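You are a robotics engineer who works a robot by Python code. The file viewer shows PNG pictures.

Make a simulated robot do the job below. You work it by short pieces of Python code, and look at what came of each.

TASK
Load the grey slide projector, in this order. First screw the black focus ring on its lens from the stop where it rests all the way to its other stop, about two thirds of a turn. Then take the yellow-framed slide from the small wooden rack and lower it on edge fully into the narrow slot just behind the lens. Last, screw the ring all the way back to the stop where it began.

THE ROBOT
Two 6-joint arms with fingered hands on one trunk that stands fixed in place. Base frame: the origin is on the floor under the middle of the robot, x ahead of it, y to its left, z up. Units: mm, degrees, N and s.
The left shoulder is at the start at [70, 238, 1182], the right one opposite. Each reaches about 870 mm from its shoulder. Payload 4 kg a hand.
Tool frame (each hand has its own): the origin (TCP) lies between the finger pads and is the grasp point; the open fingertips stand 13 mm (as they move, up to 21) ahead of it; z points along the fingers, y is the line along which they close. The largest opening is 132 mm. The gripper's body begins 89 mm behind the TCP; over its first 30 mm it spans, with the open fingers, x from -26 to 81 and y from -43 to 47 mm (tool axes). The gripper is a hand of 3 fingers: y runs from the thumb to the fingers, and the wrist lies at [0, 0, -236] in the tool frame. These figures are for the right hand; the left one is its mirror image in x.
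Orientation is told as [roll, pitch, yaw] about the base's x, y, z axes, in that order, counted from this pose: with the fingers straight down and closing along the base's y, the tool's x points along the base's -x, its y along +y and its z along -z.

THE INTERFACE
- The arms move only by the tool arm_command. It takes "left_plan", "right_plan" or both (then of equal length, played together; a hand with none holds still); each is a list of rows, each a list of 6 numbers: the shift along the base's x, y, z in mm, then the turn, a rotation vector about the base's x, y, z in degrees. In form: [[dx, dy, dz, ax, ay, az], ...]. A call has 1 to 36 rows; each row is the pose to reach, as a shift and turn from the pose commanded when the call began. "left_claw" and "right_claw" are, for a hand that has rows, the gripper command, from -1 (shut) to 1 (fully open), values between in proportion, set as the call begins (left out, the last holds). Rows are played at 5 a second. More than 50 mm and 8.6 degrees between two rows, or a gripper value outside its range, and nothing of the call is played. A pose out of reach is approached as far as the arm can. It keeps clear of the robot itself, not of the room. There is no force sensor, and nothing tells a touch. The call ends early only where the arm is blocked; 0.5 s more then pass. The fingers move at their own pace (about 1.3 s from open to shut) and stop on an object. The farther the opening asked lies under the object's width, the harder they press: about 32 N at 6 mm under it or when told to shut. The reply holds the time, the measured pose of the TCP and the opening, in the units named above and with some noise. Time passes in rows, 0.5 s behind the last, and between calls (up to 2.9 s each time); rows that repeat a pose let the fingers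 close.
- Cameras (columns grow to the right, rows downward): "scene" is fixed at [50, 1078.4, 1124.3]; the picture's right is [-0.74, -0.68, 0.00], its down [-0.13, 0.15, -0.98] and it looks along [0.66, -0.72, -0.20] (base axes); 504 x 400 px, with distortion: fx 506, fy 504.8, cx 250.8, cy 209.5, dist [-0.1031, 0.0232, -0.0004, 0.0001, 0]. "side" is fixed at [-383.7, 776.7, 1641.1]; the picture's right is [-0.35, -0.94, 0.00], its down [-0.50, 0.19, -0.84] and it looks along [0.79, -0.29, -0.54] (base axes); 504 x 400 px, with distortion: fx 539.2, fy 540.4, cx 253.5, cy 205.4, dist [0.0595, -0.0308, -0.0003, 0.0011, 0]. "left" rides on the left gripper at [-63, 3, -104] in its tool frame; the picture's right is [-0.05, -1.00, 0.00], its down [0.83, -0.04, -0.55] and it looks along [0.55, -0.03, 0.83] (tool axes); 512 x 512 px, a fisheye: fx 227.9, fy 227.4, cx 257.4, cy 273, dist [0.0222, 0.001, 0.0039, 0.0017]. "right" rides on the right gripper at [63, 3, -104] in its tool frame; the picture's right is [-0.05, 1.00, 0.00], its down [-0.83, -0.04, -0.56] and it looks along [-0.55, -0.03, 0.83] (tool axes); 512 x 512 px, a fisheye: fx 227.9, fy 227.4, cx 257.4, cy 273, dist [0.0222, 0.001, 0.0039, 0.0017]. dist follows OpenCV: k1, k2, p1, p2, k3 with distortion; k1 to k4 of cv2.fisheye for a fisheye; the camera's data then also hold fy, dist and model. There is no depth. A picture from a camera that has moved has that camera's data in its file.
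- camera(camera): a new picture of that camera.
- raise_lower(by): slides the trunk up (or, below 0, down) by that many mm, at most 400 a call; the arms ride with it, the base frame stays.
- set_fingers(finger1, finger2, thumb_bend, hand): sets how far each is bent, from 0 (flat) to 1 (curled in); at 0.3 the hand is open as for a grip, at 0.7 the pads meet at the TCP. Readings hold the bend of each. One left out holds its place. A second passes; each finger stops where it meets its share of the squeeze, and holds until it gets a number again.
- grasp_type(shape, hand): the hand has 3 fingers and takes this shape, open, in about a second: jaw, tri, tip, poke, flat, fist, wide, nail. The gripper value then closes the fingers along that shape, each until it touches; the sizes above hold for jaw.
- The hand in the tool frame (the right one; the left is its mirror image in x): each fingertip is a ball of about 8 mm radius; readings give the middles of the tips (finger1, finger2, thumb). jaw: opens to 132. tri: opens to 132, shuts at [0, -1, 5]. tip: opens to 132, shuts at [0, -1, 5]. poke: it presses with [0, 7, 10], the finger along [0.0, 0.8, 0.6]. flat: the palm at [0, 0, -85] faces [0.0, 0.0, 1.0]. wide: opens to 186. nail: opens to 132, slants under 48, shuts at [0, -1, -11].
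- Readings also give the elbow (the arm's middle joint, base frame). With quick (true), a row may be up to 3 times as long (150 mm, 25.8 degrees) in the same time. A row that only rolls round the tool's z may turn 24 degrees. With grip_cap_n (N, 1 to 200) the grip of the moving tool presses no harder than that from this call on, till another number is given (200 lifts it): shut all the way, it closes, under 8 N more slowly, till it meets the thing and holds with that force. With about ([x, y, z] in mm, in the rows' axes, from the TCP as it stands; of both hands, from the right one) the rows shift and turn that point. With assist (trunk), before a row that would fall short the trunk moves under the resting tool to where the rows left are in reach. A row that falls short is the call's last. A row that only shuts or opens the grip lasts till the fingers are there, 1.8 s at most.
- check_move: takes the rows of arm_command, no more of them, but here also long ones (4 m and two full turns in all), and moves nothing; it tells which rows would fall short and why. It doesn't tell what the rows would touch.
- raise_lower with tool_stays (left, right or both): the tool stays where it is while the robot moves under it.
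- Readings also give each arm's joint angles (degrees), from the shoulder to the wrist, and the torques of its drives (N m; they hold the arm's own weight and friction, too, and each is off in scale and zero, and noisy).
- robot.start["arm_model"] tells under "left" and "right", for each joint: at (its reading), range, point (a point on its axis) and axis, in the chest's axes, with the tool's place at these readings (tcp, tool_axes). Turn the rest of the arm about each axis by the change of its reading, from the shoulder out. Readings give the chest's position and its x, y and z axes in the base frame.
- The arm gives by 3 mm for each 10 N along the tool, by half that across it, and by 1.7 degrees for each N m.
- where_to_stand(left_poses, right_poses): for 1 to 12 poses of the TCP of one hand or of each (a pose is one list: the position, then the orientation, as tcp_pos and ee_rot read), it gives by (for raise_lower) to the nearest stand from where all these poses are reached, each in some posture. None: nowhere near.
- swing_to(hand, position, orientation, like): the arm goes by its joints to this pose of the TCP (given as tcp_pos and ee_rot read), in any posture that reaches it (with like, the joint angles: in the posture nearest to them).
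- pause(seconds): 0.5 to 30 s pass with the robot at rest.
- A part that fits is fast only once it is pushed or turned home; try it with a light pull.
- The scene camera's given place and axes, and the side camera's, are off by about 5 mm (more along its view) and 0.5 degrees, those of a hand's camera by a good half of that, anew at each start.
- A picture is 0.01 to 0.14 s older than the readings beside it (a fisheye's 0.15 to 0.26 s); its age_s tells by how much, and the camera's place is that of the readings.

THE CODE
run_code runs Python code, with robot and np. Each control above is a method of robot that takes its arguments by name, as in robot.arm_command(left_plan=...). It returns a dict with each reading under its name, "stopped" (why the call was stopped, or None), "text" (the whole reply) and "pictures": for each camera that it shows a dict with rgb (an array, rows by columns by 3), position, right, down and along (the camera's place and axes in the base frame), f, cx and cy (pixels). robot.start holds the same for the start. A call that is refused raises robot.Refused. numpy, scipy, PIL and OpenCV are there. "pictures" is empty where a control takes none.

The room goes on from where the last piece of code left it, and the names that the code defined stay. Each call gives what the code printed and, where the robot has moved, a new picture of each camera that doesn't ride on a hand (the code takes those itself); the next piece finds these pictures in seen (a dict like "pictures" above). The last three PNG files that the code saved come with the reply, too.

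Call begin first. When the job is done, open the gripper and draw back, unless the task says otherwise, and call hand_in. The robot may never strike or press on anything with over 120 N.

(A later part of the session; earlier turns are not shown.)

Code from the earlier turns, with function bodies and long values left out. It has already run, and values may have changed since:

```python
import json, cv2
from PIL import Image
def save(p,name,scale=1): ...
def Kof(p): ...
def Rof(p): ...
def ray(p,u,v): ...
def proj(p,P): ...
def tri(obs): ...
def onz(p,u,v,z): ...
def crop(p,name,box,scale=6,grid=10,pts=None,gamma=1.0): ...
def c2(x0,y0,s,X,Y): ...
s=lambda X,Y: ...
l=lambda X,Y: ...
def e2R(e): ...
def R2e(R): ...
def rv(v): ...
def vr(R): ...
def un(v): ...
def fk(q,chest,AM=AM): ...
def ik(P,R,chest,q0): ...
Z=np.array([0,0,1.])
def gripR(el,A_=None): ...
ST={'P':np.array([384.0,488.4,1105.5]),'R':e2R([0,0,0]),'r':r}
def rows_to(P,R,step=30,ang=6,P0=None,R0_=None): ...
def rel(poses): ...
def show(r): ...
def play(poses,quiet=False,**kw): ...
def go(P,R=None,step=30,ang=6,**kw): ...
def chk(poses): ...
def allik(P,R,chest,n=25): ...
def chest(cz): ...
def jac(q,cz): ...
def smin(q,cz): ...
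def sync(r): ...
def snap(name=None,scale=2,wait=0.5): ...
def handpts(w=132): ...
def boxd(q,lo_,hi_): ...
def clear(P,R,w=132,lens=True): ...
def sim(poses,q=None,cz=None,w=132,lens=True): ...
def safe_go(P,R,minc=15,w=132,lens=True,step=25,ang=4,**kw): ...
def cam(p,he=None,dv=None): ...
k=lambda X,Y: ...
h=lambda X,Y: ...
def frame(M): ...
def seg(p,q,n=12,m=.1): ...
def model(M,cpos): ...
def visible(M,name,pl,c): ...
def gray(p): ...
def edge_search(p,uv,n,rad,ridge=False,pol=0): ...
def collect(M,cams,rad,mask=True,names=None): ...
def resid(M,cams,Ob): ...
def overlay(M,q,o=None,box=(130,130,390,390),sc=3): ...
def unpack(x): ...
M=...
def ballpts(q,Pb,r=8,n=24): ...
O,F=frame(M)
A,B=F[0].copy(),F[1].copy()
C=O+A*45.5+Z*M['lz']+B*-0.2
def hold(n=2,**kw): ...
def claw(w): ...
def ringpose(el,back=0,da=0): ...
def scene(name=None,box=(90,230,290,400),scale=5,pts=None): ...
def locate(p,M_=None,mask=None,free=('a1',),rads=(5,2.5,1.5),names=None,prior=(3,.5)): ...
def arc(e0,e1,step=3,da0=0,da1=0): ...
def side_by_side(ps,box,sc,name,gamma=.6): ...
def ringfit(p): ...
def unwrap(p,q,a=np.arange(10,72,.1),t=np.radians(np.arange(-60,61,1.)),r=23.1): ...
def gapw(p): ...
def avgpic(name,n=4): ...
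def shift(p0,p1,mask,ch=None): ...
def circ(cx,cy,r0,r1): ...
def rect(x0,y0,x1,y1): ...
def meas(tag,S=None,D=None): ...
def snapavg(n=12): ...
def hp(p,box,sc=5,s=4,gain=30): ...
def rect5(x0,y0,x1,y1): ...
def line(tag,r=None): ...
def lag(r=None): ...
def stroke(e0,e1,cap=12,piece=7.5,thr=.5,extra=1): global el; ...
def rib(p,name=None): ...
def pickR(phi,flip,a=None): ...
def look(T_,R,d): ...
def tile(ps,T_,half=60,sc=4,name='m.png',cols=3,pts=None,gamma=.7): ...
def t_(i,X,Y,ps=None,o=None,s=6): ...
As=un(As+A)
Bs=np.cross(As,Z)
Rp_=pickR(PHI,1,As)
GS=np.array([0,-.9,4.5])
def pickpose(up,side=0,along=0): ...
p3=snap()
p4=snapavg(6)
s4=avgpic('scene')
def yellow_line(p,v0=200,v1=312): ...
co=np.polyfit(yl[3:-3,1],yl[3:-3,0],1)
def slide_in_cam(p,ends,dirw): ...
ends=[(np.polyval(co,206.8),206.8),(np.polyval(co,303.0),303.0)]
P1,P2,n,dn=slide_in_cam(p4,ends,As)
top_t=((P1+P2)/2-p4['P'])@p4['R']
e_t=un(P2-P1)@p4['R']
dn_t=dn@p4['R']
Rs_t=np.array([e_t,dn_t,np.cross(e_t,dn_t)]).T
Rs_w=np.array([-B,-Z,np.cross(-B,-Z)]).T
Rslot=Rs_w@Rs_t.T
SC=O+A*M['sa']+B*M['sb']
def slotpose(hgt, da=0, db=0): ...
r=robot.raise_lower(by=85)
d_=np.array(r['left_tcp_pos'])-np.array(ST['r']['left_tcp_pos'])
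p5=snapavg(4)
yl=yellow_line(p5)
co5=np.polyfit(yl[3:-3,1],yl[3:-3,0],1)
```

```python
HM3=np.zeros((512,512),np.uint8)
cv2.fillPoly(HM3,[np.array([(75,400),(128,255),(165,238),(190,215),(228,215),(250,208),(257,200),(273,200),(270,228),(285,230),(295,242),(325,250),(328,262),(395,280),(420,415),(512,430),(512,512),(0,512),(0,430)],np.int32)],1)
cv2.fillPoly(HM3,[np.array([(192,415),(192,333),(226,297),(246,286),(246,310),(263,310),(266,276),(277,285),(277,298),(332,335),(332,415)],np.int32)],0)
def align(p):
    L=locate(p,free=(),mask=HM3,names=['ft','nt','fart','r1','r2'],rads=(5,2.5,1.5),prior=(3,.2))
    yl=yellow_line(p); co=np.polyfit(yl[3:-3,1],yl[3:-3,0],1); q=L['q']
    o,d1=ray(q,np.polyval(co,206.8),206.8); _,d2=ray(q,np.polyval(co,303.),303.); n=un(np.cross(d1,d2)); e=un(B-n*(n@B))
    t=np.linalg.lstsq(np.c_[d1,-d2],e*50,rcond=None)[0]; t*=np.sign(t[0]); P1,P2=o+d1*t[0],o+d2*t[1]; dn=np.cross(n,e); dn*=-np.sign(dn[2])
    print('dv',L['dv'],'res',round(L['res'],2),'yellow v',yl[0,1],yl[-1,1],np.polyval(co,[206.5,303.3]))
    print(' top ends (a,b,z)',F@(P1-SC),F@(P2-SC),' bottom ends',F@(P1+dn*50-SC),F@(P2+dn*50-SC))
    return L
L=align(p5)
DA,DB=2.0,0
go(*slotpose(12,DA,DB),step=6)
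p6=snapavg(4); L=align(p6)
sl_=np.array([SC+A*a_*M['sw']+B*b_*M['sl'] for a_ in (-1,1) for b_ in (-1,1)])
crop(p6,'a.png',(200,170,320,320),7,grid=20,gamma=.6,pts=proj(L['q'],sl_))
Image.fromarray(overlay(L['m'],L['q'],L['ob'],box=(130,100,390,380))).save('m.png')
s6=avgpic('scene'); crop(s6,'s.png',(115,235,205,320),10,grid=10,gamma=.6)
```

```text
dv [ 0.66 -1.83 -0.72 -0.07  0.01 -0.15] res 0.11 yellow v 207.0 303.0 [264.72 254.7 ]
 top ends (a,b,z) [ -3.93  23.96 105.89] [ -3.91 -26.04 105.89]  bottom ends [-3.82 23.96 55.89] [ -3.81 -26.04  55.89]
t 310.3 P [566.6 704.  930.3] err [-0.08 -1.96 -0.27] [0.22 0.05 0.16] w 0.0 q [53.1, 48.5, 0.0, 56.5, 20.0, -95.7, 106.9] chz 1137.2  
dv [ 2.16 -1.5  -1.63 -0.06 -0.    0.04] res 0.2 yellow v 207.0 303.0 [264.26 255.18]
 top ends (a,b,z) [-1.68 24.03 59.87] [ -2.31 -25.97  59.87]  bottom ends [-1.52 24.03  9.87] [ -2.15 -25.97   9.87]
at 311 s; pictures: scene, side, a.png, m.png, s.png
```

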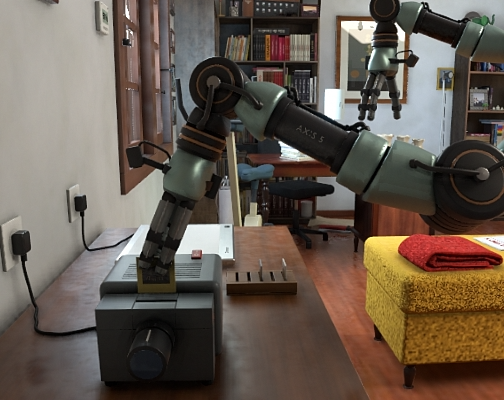

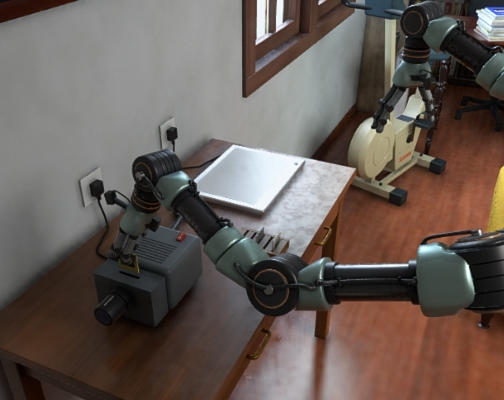

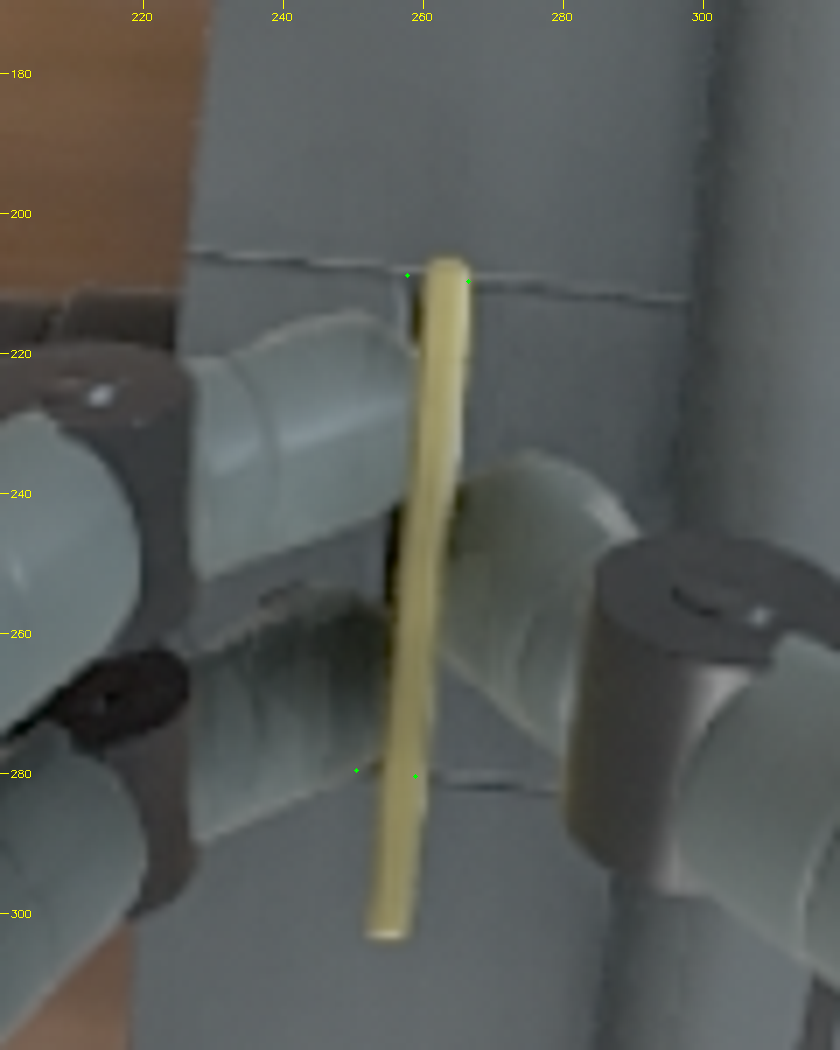

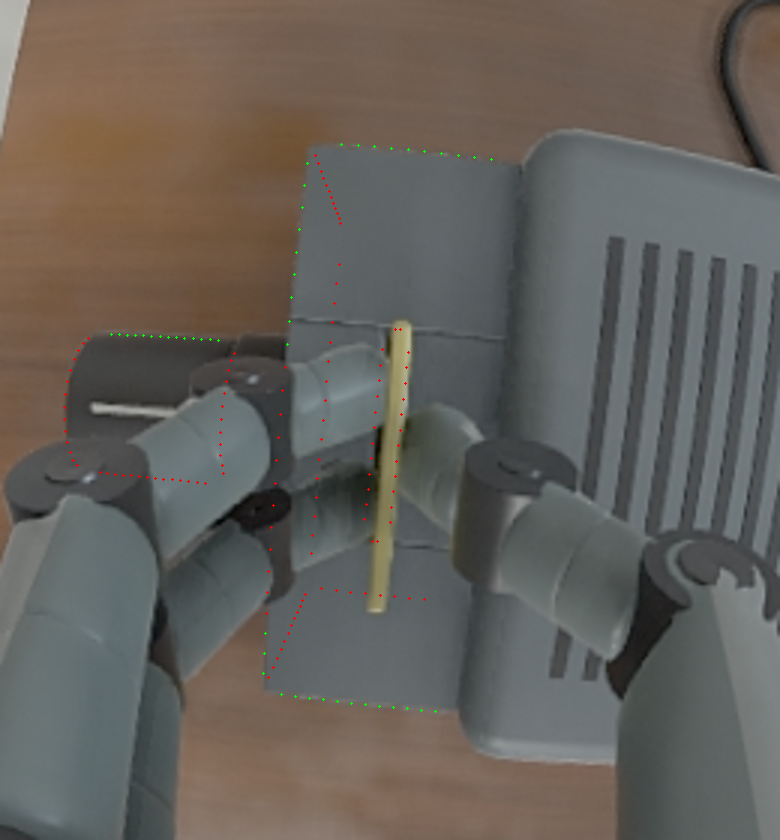

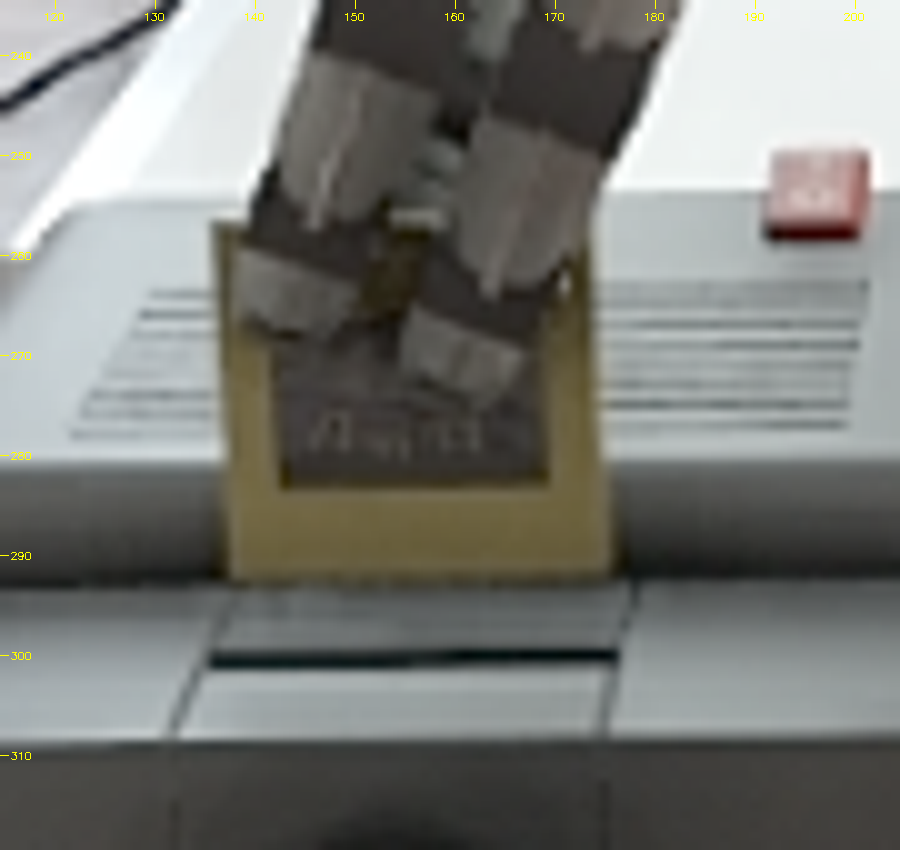

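```python
DA,DB=3.7,1.3
go(*slotpose(11,DA,DB),step=2,quiet=True); go(*slotpose(5,DA,DB),step=2)
def check(name_a='a.png',name_s='s.png'):
    p=snapavg(4); L=align(p)
    crop(p,name_a,(200,170,320,320),7,grid=20,gamma=.6,pts=proj(L['q'],sl_))
    s=avgpic('scene'); crop(s,name_s,(115,240,205,325),10,grid=10,gamma=.6); line('now'); return p,s
p7,s7=check()
```

```text
t 312.4 P [568.9 706.9 922.6] err [ 2.49 -1.18 -0.97] [0.22 0.05 0.16] w 0.0 q [52.6, 48.6, 0.0, 55.8, 20.3, -94.6, 106.9] chz 1137.2  
dv [-0.1  -2.1  -0.7  -0.07  0.01 -0.09] res 0.25 yellow v 207.0 303.0 [264.24 255.14]
 top ends (a,b,z) [ 0.02 25.53 53.21] [ -0.48 -24.46  53.21]  bottom ends [ 0.19 25.53  3.21] [ -0.32 -24.46   3.21]
now errT [-0.28 -2.53  1.05] rotABZ [-0.12  0.19  0.16] fkA -0.31 w 0.0 tq [14.5   9.2   4.84 -0.15  0.27  0.01]
at 313 s; pictures: scene, side, a.png, s.png
```

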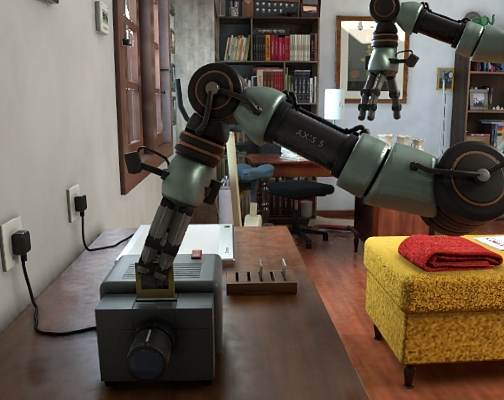

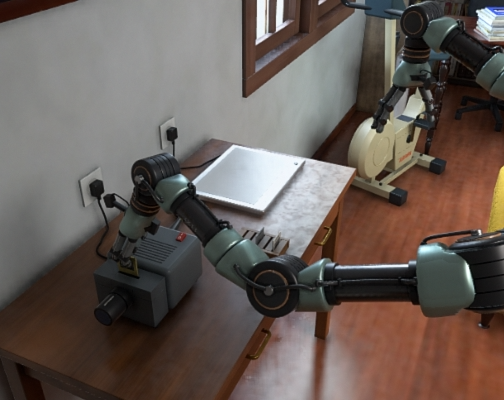

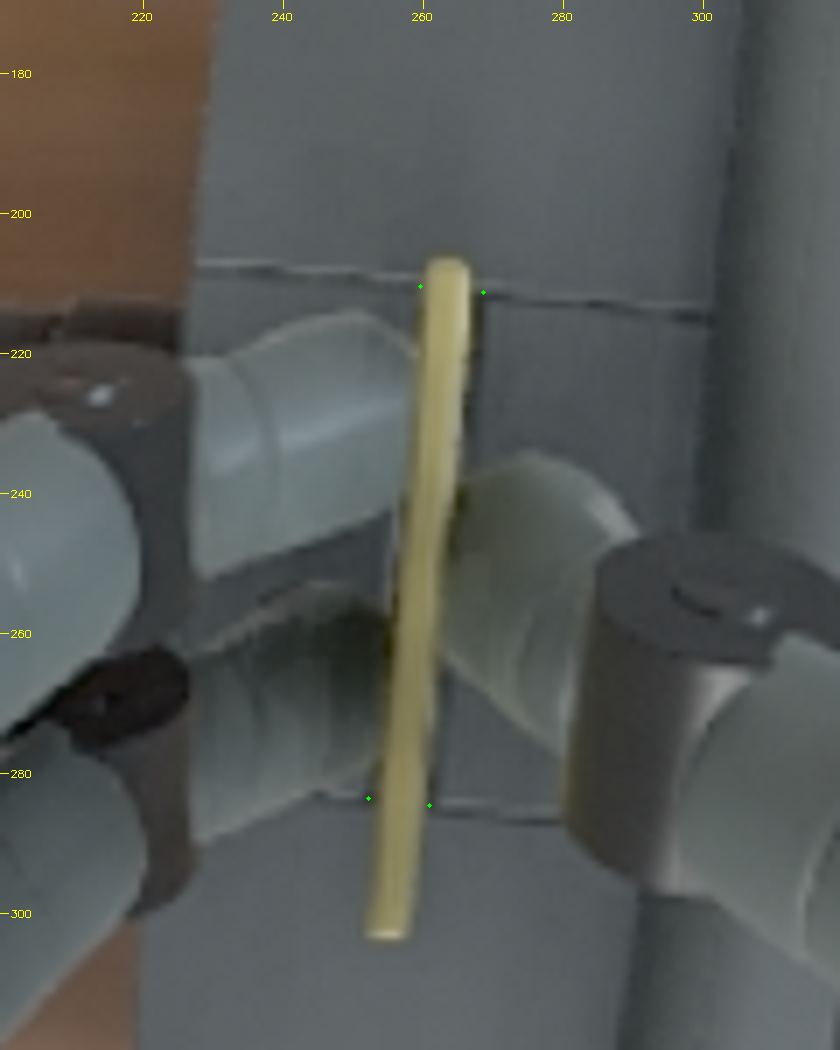

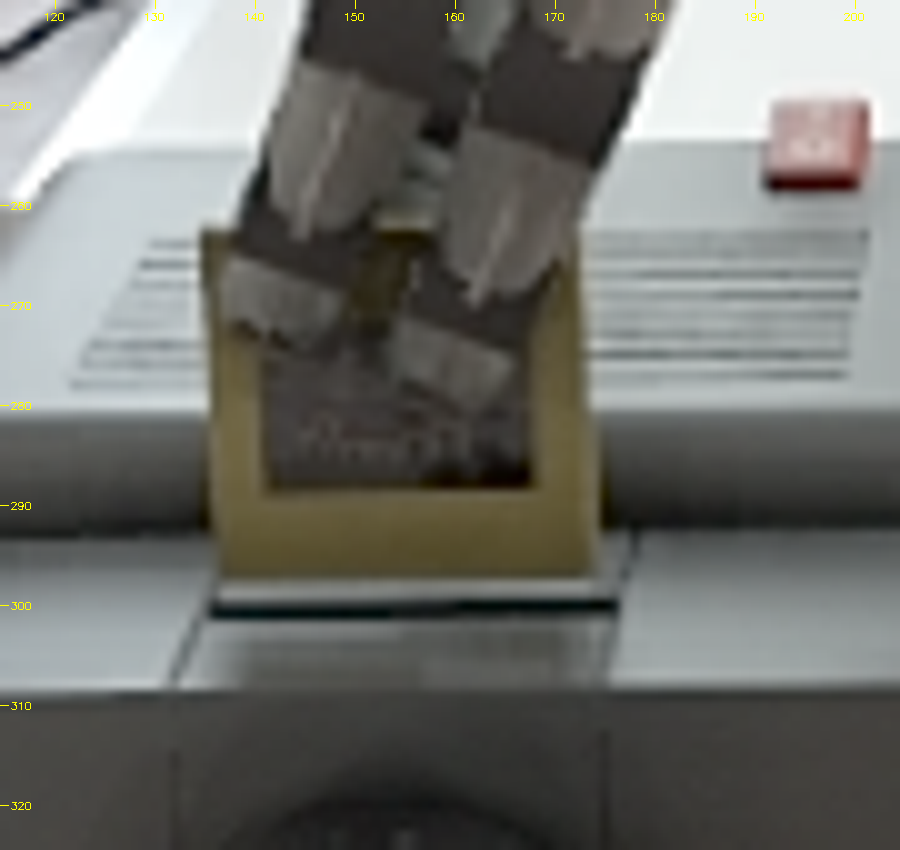

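```python
DA,DB=3.5,.9
go(*slotpose(-2,DA,DB),step=1.2,quiet=True); p=snap(); align(p); line('-2')
go(*slotpose(-9,DA,DB),step=1.5,quiet=True)
p8,s8=check()
```

```text
dv [ 0.64 -1.9  -1.27 -0.1   0.02  0.02] res 0.29 yellow v 207.0 303.0 [264.24 255.1 ]
 top ends (a,b,z) [ 0.25 25.63 46.75] [ -0.34 -24.37  46.75]  bottom ends [ 0.41 25.63 -3.25] [ -0.18 -24.37  -3.25]
-2 errT [-0.57 -1.71  0.02] rotABZ [-0.12  0.19  0.16] fkA -0.42 w 0.0 tq [14.    9.38  4.86 -0.06  0.35  0.04]
dv [ 1.18 -0.94 -0.93 -0.11  0.04  0.02] res 0.29 yellow v 207.0 303.0 [264.22 255.09]
 top ends (a,b,z) [-0.01 25.71 39.2 ] [ -0.6  -24.29  39.2 ]  bottom ends [  0.16  25.71 -10.8 ] [ -0.43 -24.29 -10.8 ]
now errT [ 0.7  -2.27  0.44] rotABZ [-0.12  0.19  0.16] fkA -0.4 w 0.0 tq [14.36  9.42  4.72 -0.12  0.27  0.02]
at 317 s; pictures: scene, side, a.png, s.png
```

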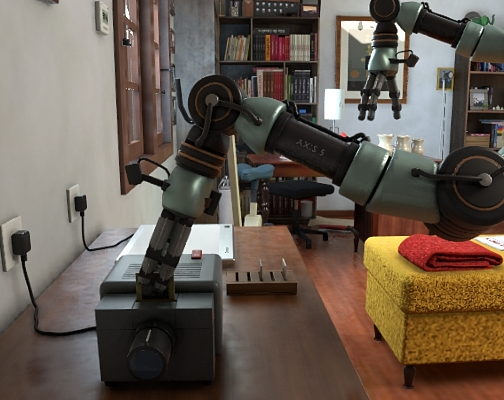

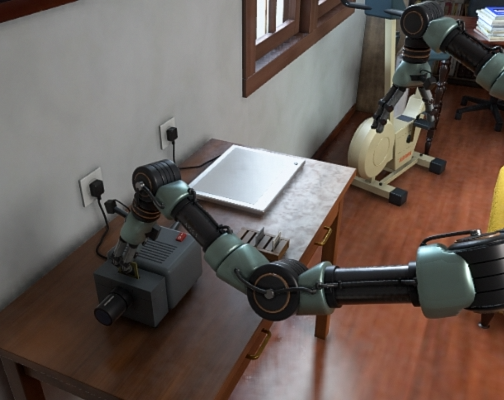

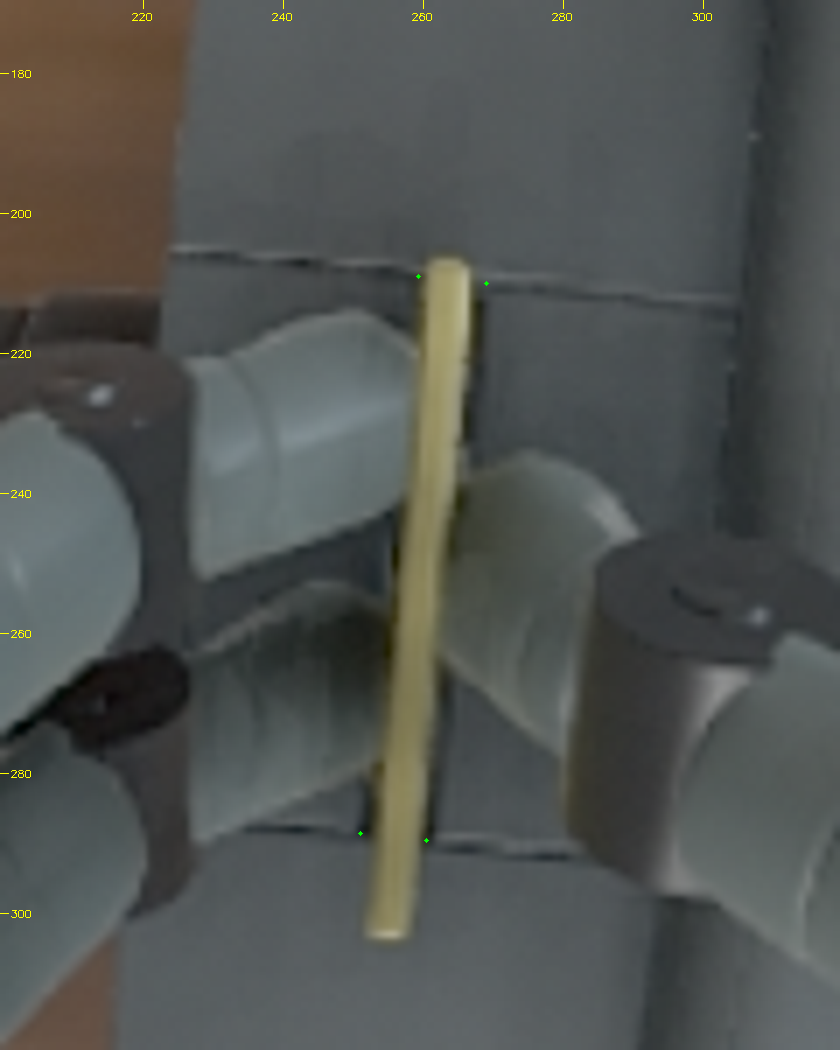

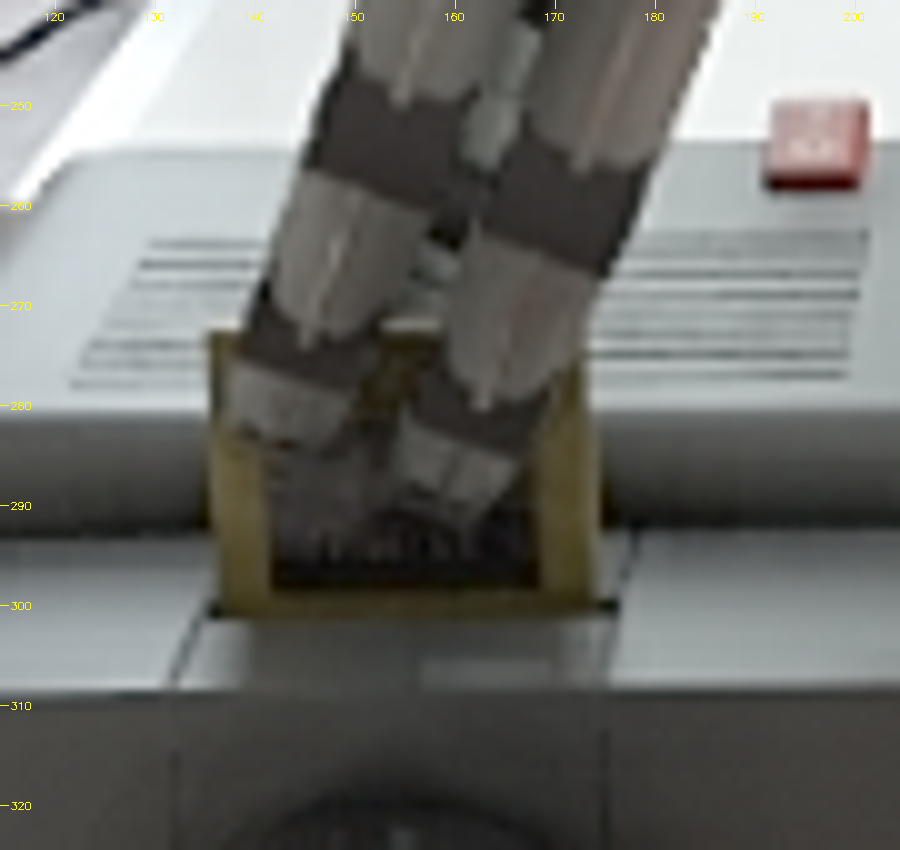

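```python
DB=.6
for hg in (-15,-20):
    go(*slotpose(hg,DA,DB),step=1.5,quiet=True); p=snap(); align(p); line(hg)
go(*slotpose(-23.5,DA,DB),step=1,quiet=True)
p9,s9=check()
```

```text
dv [ 1.74 -2.12 -0.64 -0.13  0.09  0.05] res 0.3 yellow v 207.0 303.0 [264.22 255.12]
 top ends (a,b,z) [ 0.12 25.48 33.3 ] [ -0.51 -24.52  33.3 ]  bottom ends [  0.3   25.48 -16.7 ] [ -0.33 -24.52 -16.7 ]
-15 errT [ 0.27 -0.96  0.9 ] rotABZ [-0.12  0.19  0.16] fkA -0.31 w 0.0 tq [14.46  9.08  4.72 -0.15  0.26  0.01]
dv [ 0.87 -1.83 -1.19 -0.06  0.02  0.01] res 0.24 yellow v 207.0 303.0 [264.19 255.14]
 top ends (a,b,z) [-0.27 24.56 29.01] [ -0.89 -25.43  29.01]  bottom ends [ -0.08  24.56 -20.99] [ -0.7  -25.43 -20.99]
-20 errT [ 0.26 -2.08 -0.56] rotABZ [-0.12  0.19  0.16] fkA -0.45 w 0.0 tq [14.28  9.58  4.75 -0.14  0.26  0.02]
dv [ 1.11 -2.02 -1.14 -0.07  0.04  0.06] res 0.29 yellow v 207.0 304.0 [264.07 255.35]
 top ends (a,b,z) [-0.22 24.18 24.34] [ -1.04 -25.81  24.33]  bottom ends [ -0.01  24.18 -25.66] [ -0.84 -25.81 -25.67]
now errT [ 1.11 -1.83  0.4 ] rotABZ [-0.12  0.19  0.16] fkA -0.51 w 0.0 tq [14.6   9.17  4.77 -0.14  0.26  0.01]
at 322 s; pictures: scene, side, a.png, s.png
```

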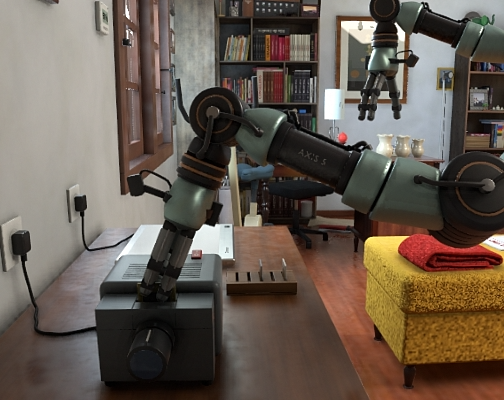

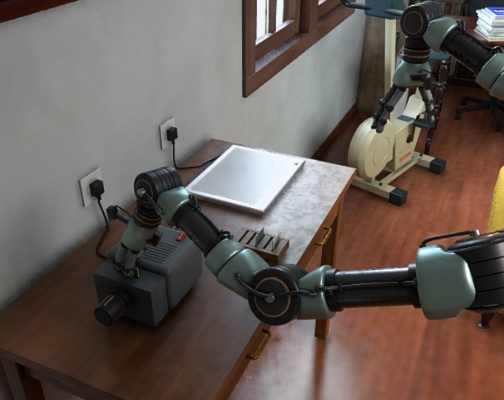

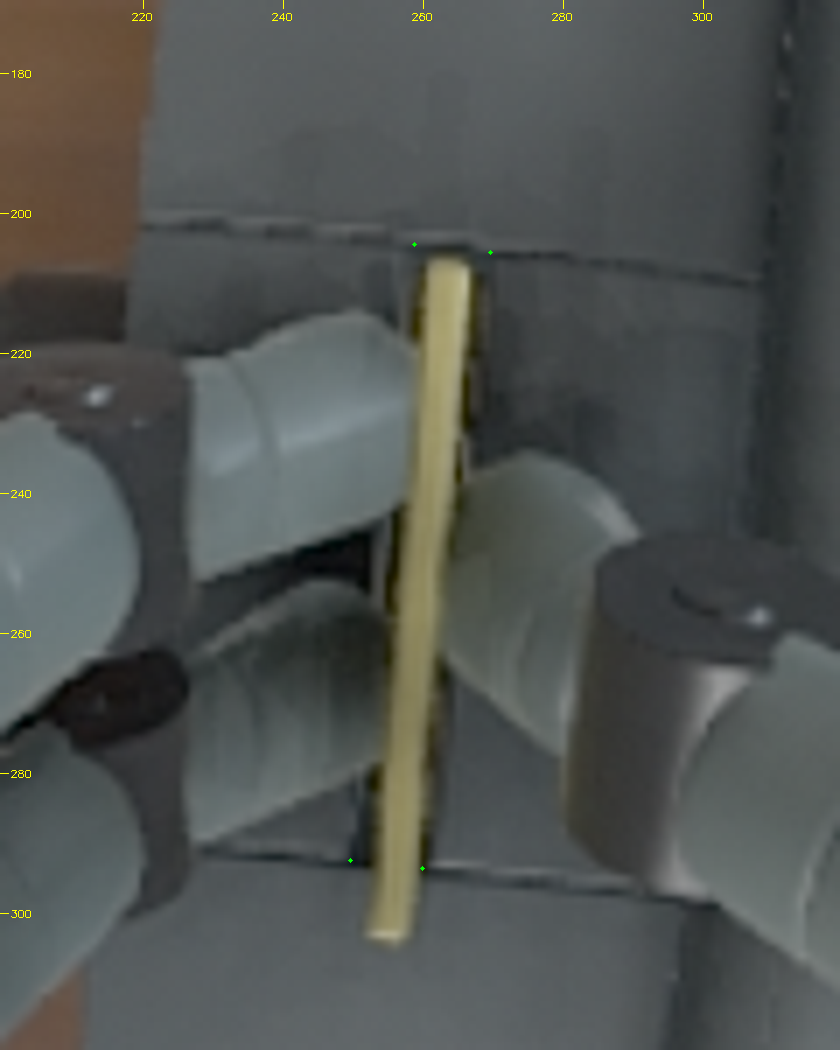

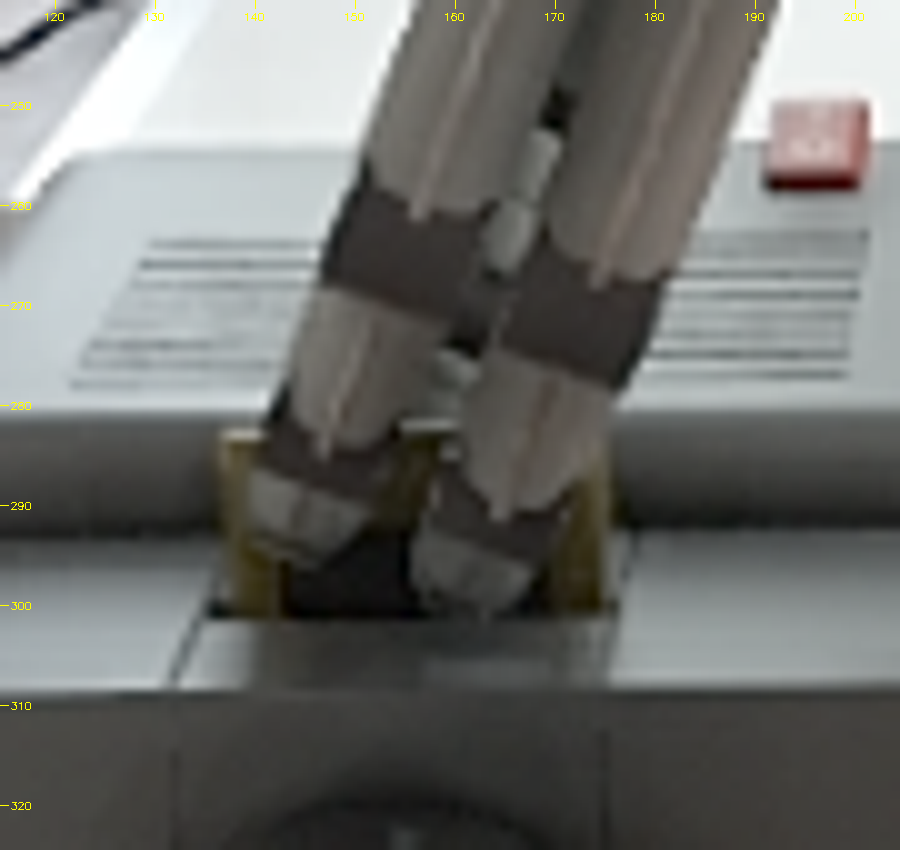

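```python
DB=1.2; DA=3.8
go(*slotpose(-25.5,DA,DB),step=.7,quiet=True); pa=snapavg(4); align(pa); line('in'); sa=avgpic('scene')
r=hold(4,left_claw=claw(11)); r=robot.pause(seconds=1); ST['r']=r; print(r['left_width'],r['left_fingertips'])
pb=snapavg(4); sb=avgpic('scene'); line('open')
side_by_side([pa,pb],(200,170,320,320),6,'m.png'); side_by_side([sa,sb],(120,265,195,320),10,'s.png')
```

```text
dv [ 0.54 -1.52 -1.66 -0.04  0.07  0.03] res 0.29 yellow v 207.0 304.0 [263.35 256.98]
 top ends (a,b,z) [ 1.3  24.81 23.69] [ -0.71 -25.15  23.68]  bottom ends [  1.58  24.81 -26.31] [ -0.43 -25.15 -26.32]
in errT [ 0.2  -1.62 -1.49] rotABZ [-0.12  0.19  0.16] fkA -0.47 w 0.4 tq [13.09  8.93  4.38 -0.1  -0.03  0.06]
9.5 [[-12.4, 10.9, 5.6], [12.1, 12.0, 4.9], [0.1, -13.1, 3.4]]
open errT [ 1.17 -0.97 -1.1 ] rotABZ [-0.12  0.19  0.06] fkA -0.33 w 10.3 tq [13.11  9.17  4.72  0.07  0.19  0.05]
at 326 s; pictures: scene, side, m.png, s.png
```

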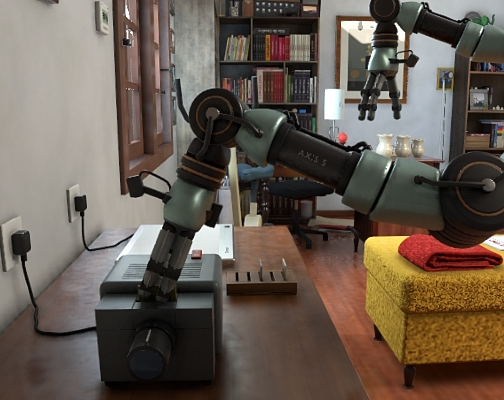

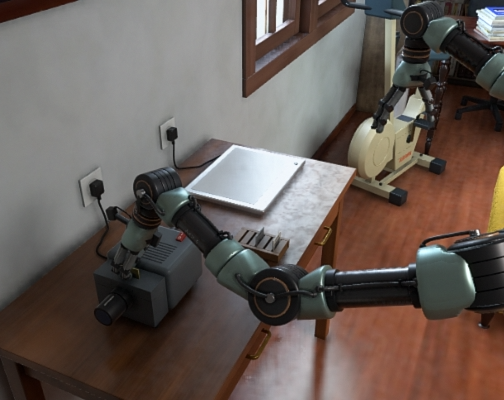

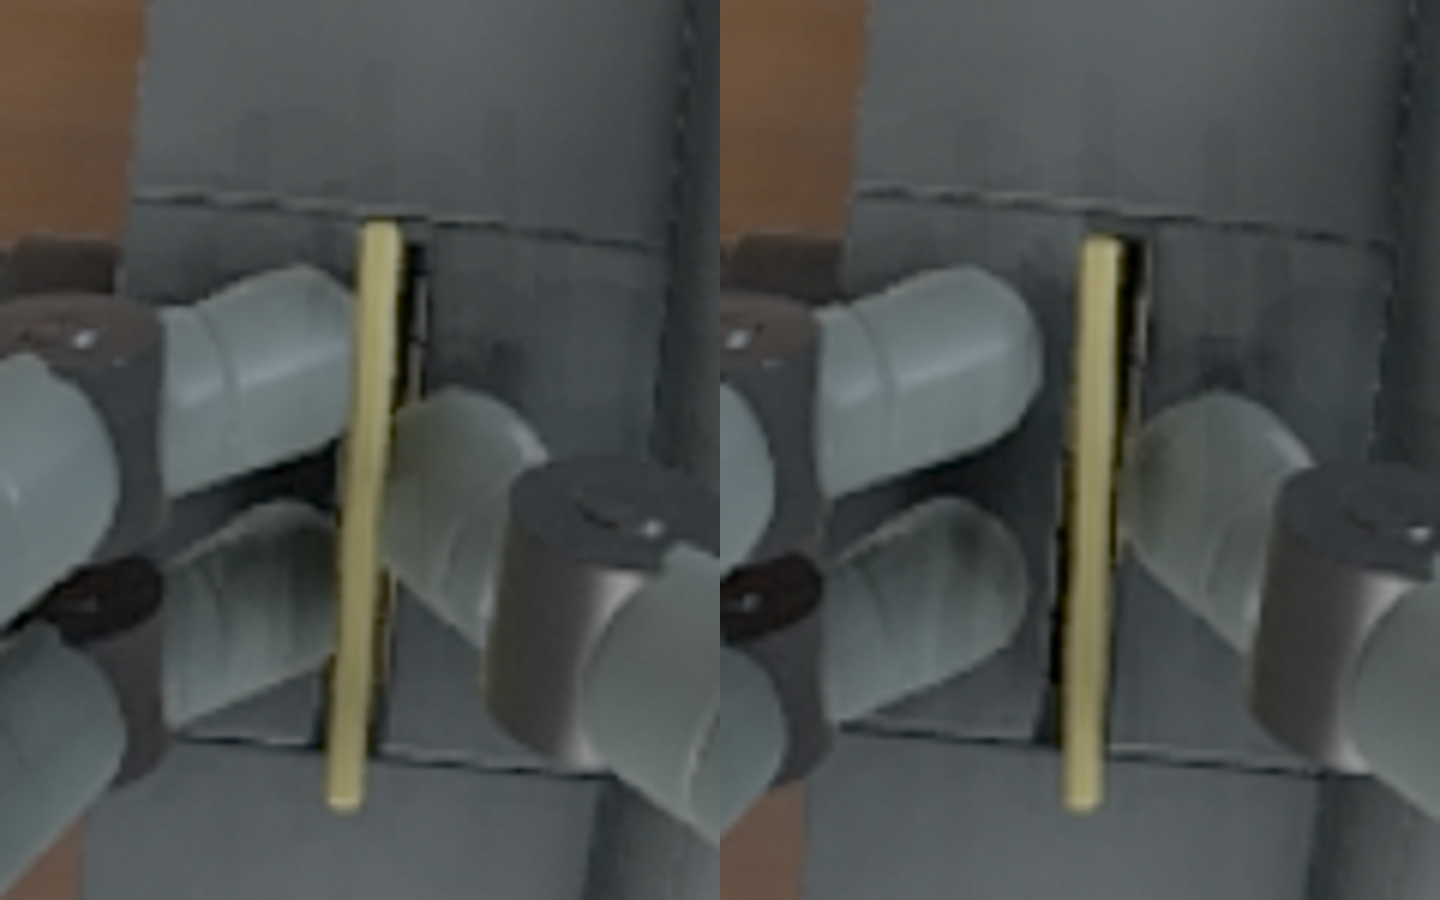

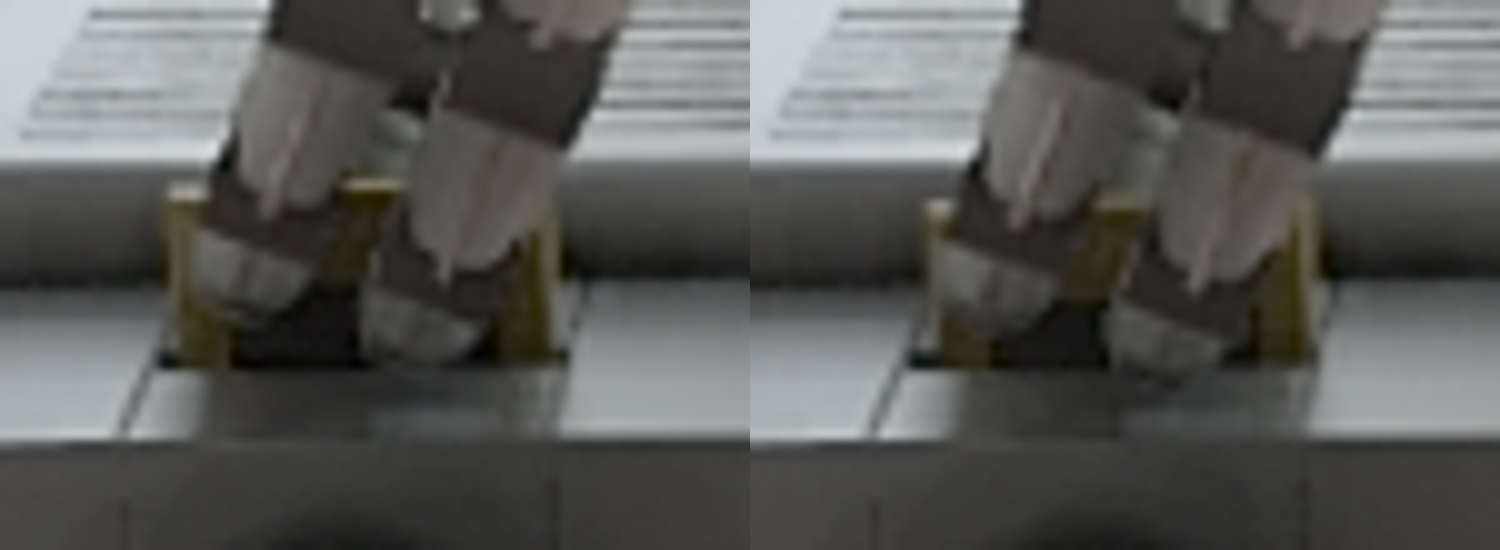

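```python
go(*slotpose(-20,DA-.8,DB),step=2,quiet=True)
hold(2,left_claw=claw(16))
go(*slotpose(25,DA-.8,DB),step=5)
hold(4,left_claw=claw(70))
pc=snapavg(4); sc=avgpic('scene'); dd=avgpic('side')
crop(pc,'a.png',(200,170,320,320),6,grid=20,gamma=.6); crop(sc,'s.png',(115,260,205,345),10,grid=10,gamma=.6); crop(dd,'m.png',(95,235,175,315),10,grid=10,gamma=.6)
meas('body',sc,False)
```

```text
t 330.3 P [566.6 707.7 942.8] err [-0.23  0.19 -0.77] [0.22 0.05 0.06] w 15.6 q [55.2, 48.6, 0.0, 55.7, 19.1, -96.8, 105.9] chz 1137.2  
body scene ring [-0.07 -0.14] body [-0.01  0.07] diff [-0.06 -0.21]
at 332 s; pictures: scene, side, a.png, s.png, m.png
```

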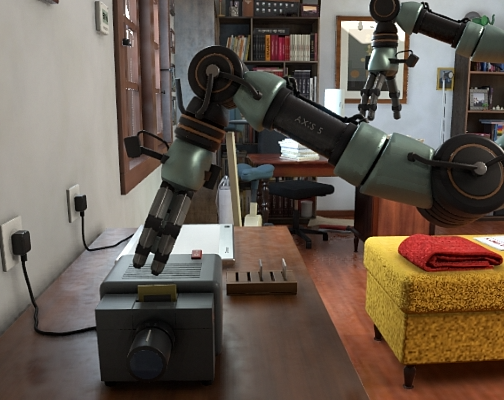

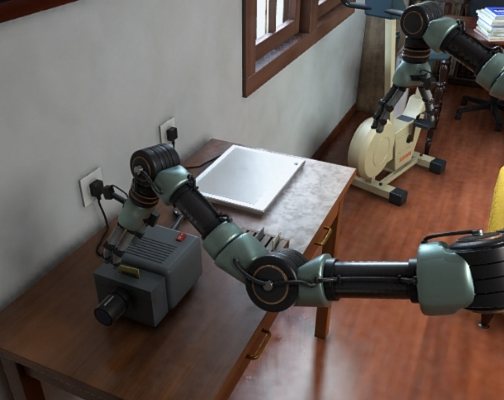

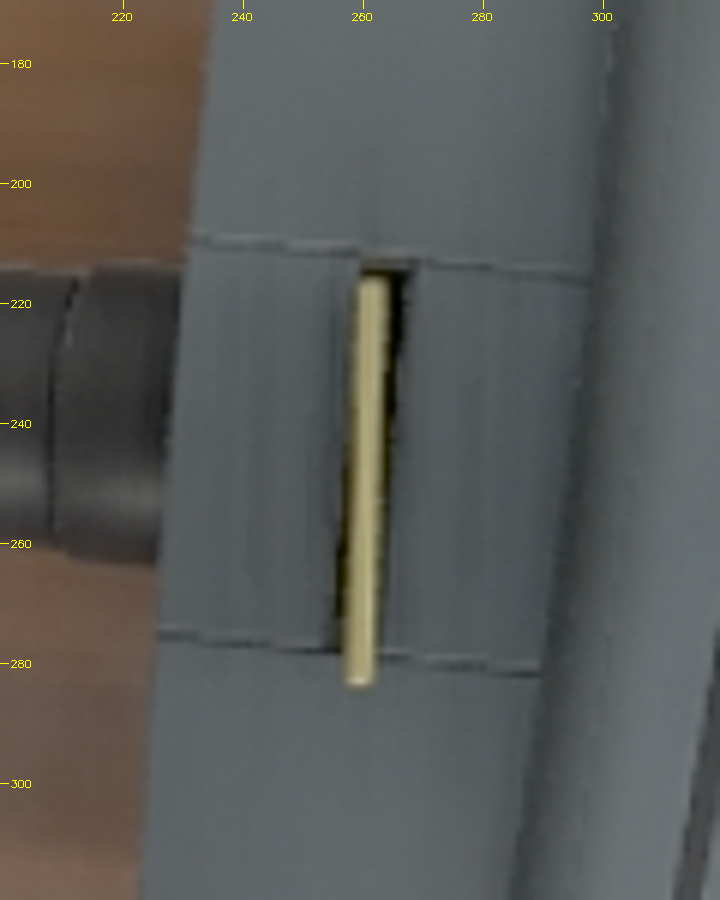

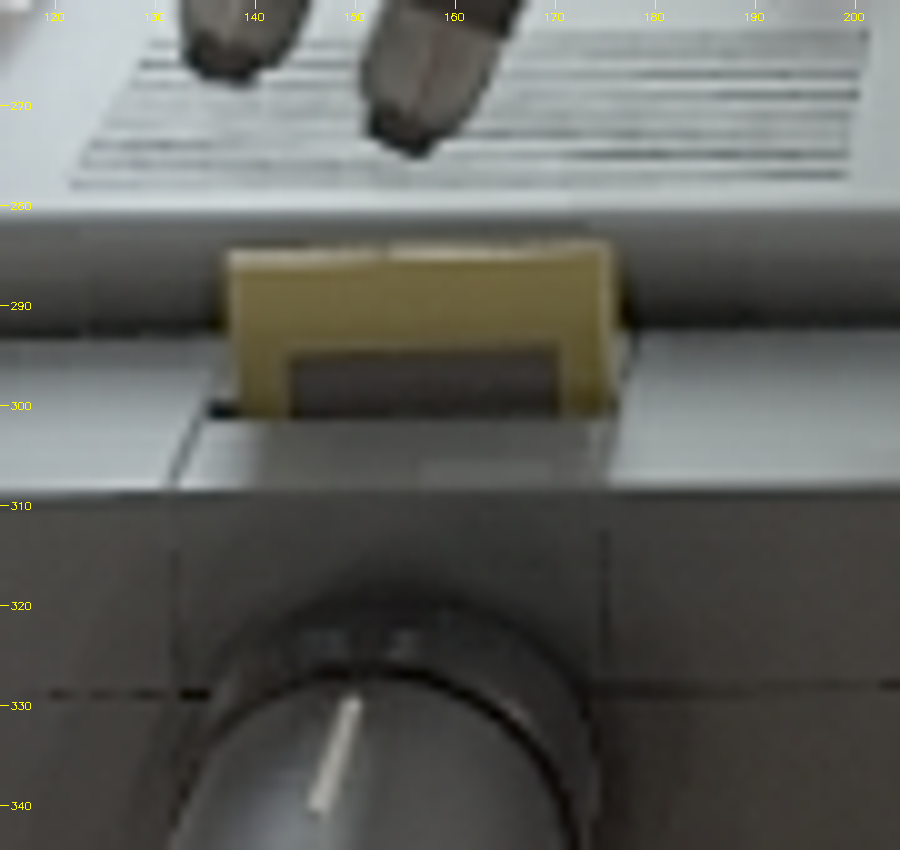

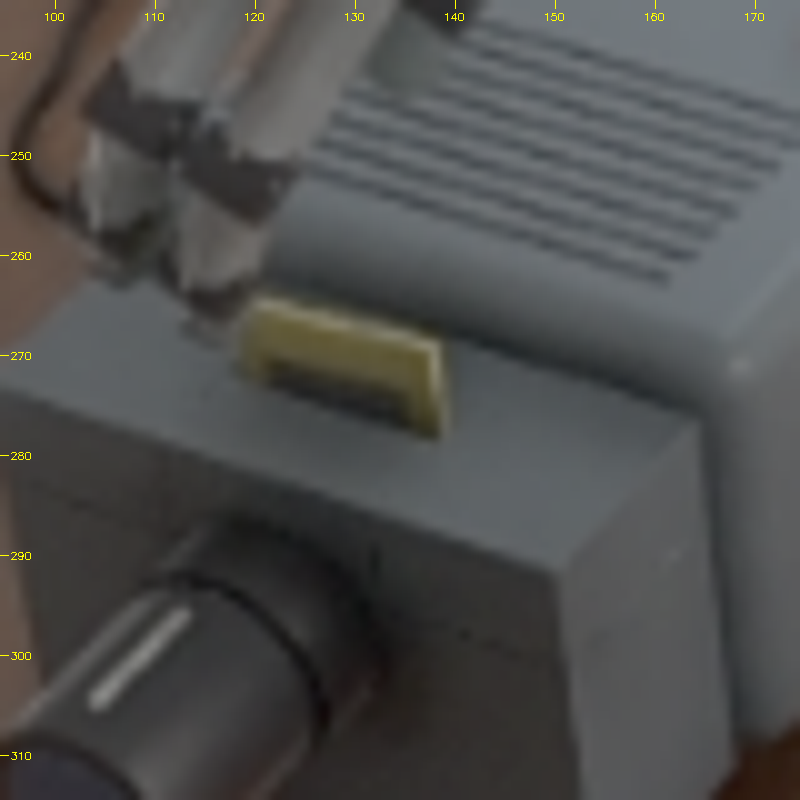

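```python
go(ST['P']+Z*45-B*25,step=15)
r=robot.raise_lower(by=170,tool_stays='left'); ST['r']=r; show(r)
Rt=gripR(62); Pt=C-Rt[:,2]*170+B*18
Rmid=Rt@rv([0,0,-90])
print(vr(Rmid@ST['R'].T), Pt)
ps=rows_to(Pt,Rmid,20,4); o=sim(ps,w=70); print(o)
ps2=[(Pt,Rmid@rv([0,0,-a_])) for a_ in ()]
for sg in (1,-1):
    ps2=[(Pt,Rmid@rv([0,0,sg*a_])) for a_ in np.arange(7.5,270.1,7.5)]; print(sg,sim(ps2,q=o[0],w=70),vr(ps2[-1][1]@Rt.T))
```

```text
t 333.7 P [549.5 688.9 987. ] err [ 0.4  -0.99 -1.57] [0.22 0.05 0.16] w 69.7 q [54.6, 51.0, 0.0, 65.0, 21.8, -105.4, 108.3] chz 1137.2  
t 336.8 P [550.4 687.6 986.2] err [ 1.3  -2.29 -2.37] [0.22 0.05 0.16] w 69.7 q [33.5, 49.7, 0.0, 63.0, 28.6, -84.9, 115.5] chz 1306.9  
[-50.07 -57.54 161.18] [472.29 713.35 982.67]
(array([ 36.99,  50.88,   0.  ,   2.  , 125.33, -35.13, 172.  ]), np.float64(215.1), np.float64(0.2), np.float64(73.0), np.float64(31.0))
1 (array([ 73.17,  50.1 ,   0.  ,   2.  ,  16.57, -68.15,  -7.48]), np.float64(206.0), np.float64(0.19), np.float64(83.0), np.float64(11.0)) [  59.94   59.56 -158.93]
-1 (array([170.  , 123.15,   0.  ,   2.  , 164.  ,  81.34, 172.  ]), np.float64(522.3), np.float64(0.15), np.float64(84.0), np.float64(104.0)) [ 0.  0. -0.]
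at 337 s; pictures: scene, side
```

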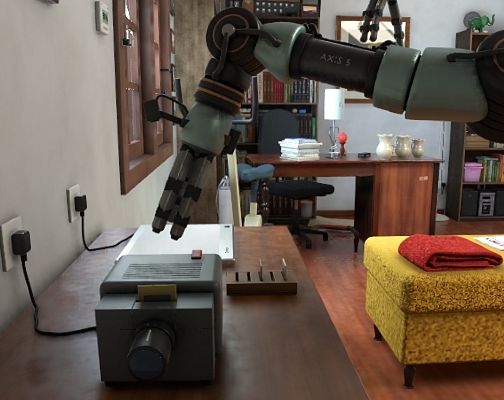

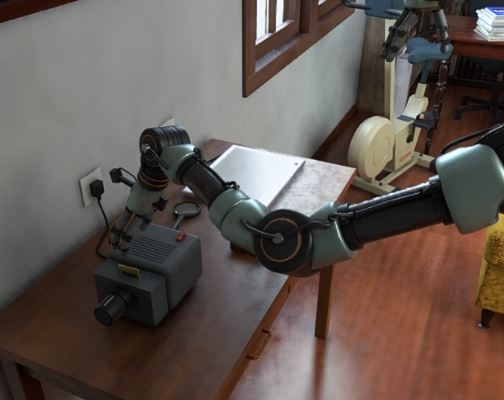

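```python
Rmid=Rt@rv([0,0,90]); Pt=C-Rt[:,2]*180+B*35
print(vr(Rmid@ST['R'].T), Pt)
ps=rows_to(Pt,Rmid,20,4); o=sim(ps,w=70); print(o)
ps2=[(Pt,Rmid@rv([0,0,a_])) for a_ in np.arange(7.5,270.1,7.5)]; o2_=sim(ps2,q=o[0],w=70); print(o2_,vr(ps2[-1][1]@Rt.T))
if o[1]<.5 and o2_[1]<.5 and o[3]>40 and o2_[3]>40 and o[2]>.3:
    play(ps)
    for i in range(3): play(ps2[12*i:12*i+12])
    p=snapavg(4); crop(p,'a.png',(160,150,380,360),5,grid=20,gamma=.6); pV1=p
```

```text
[ 2.19 -5.53 -3.16] [481.02 722.02 991.5 ]
(array([  0.39,  74.58,   0.  ,  77.04,  58.72, -63.86, 126.49]), np.float64(0.0), np.float64(0.58), np.float64(77.0), np.float64(11.0))
(array([   0.45,   74.55,    0.  ,   77.02,   58.68,  -63.9 , -143.54]), np.float64(0.0), np.float64(0.58), np.float64(90.0), np.float64(8.0)) [-0. -0.  0.]
t 338.1 P [482.4 720.7 989.6] err [ 1.38 -1.32 -1.9 ] [0.12 0.26 0.02] w 69.8 q [-0.5, 75.5, 0.0, 78.0, 59.1, -63.7, 127.6] chz 1306.8  
t 341.1 P [482.7 719.9 990.4] err [ 1.68 -2.12 -1.1 ] [ 0.14 -0.    0.08] w 69.8 q [-0.5, 75.6, 0.0, 78.1, 59.0, -63.4, 37.8] chz 1306.9  
t 344.0 P [482.5 719.8 990.4] err [ 1.48 -2.22 -1.1 ] [ 0.07 -0.07 -0.22] w 69.8 q [-1.2, 76.1, 0.0, 78.2, 59.6, -62.8, -52.1] chz 1307.3  
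t 347.0 P [482.3 719.9 990.7] err [ 1.28 -2.12 -0.8 ] [-0.14  0.14 -0.22] w 69.8 q [-1.4, 76.2, 0.0, 78.2, 60.1, -62.7, -142.3] chz 1307.3
at 348 s; pictures: scene, side, a.png
```

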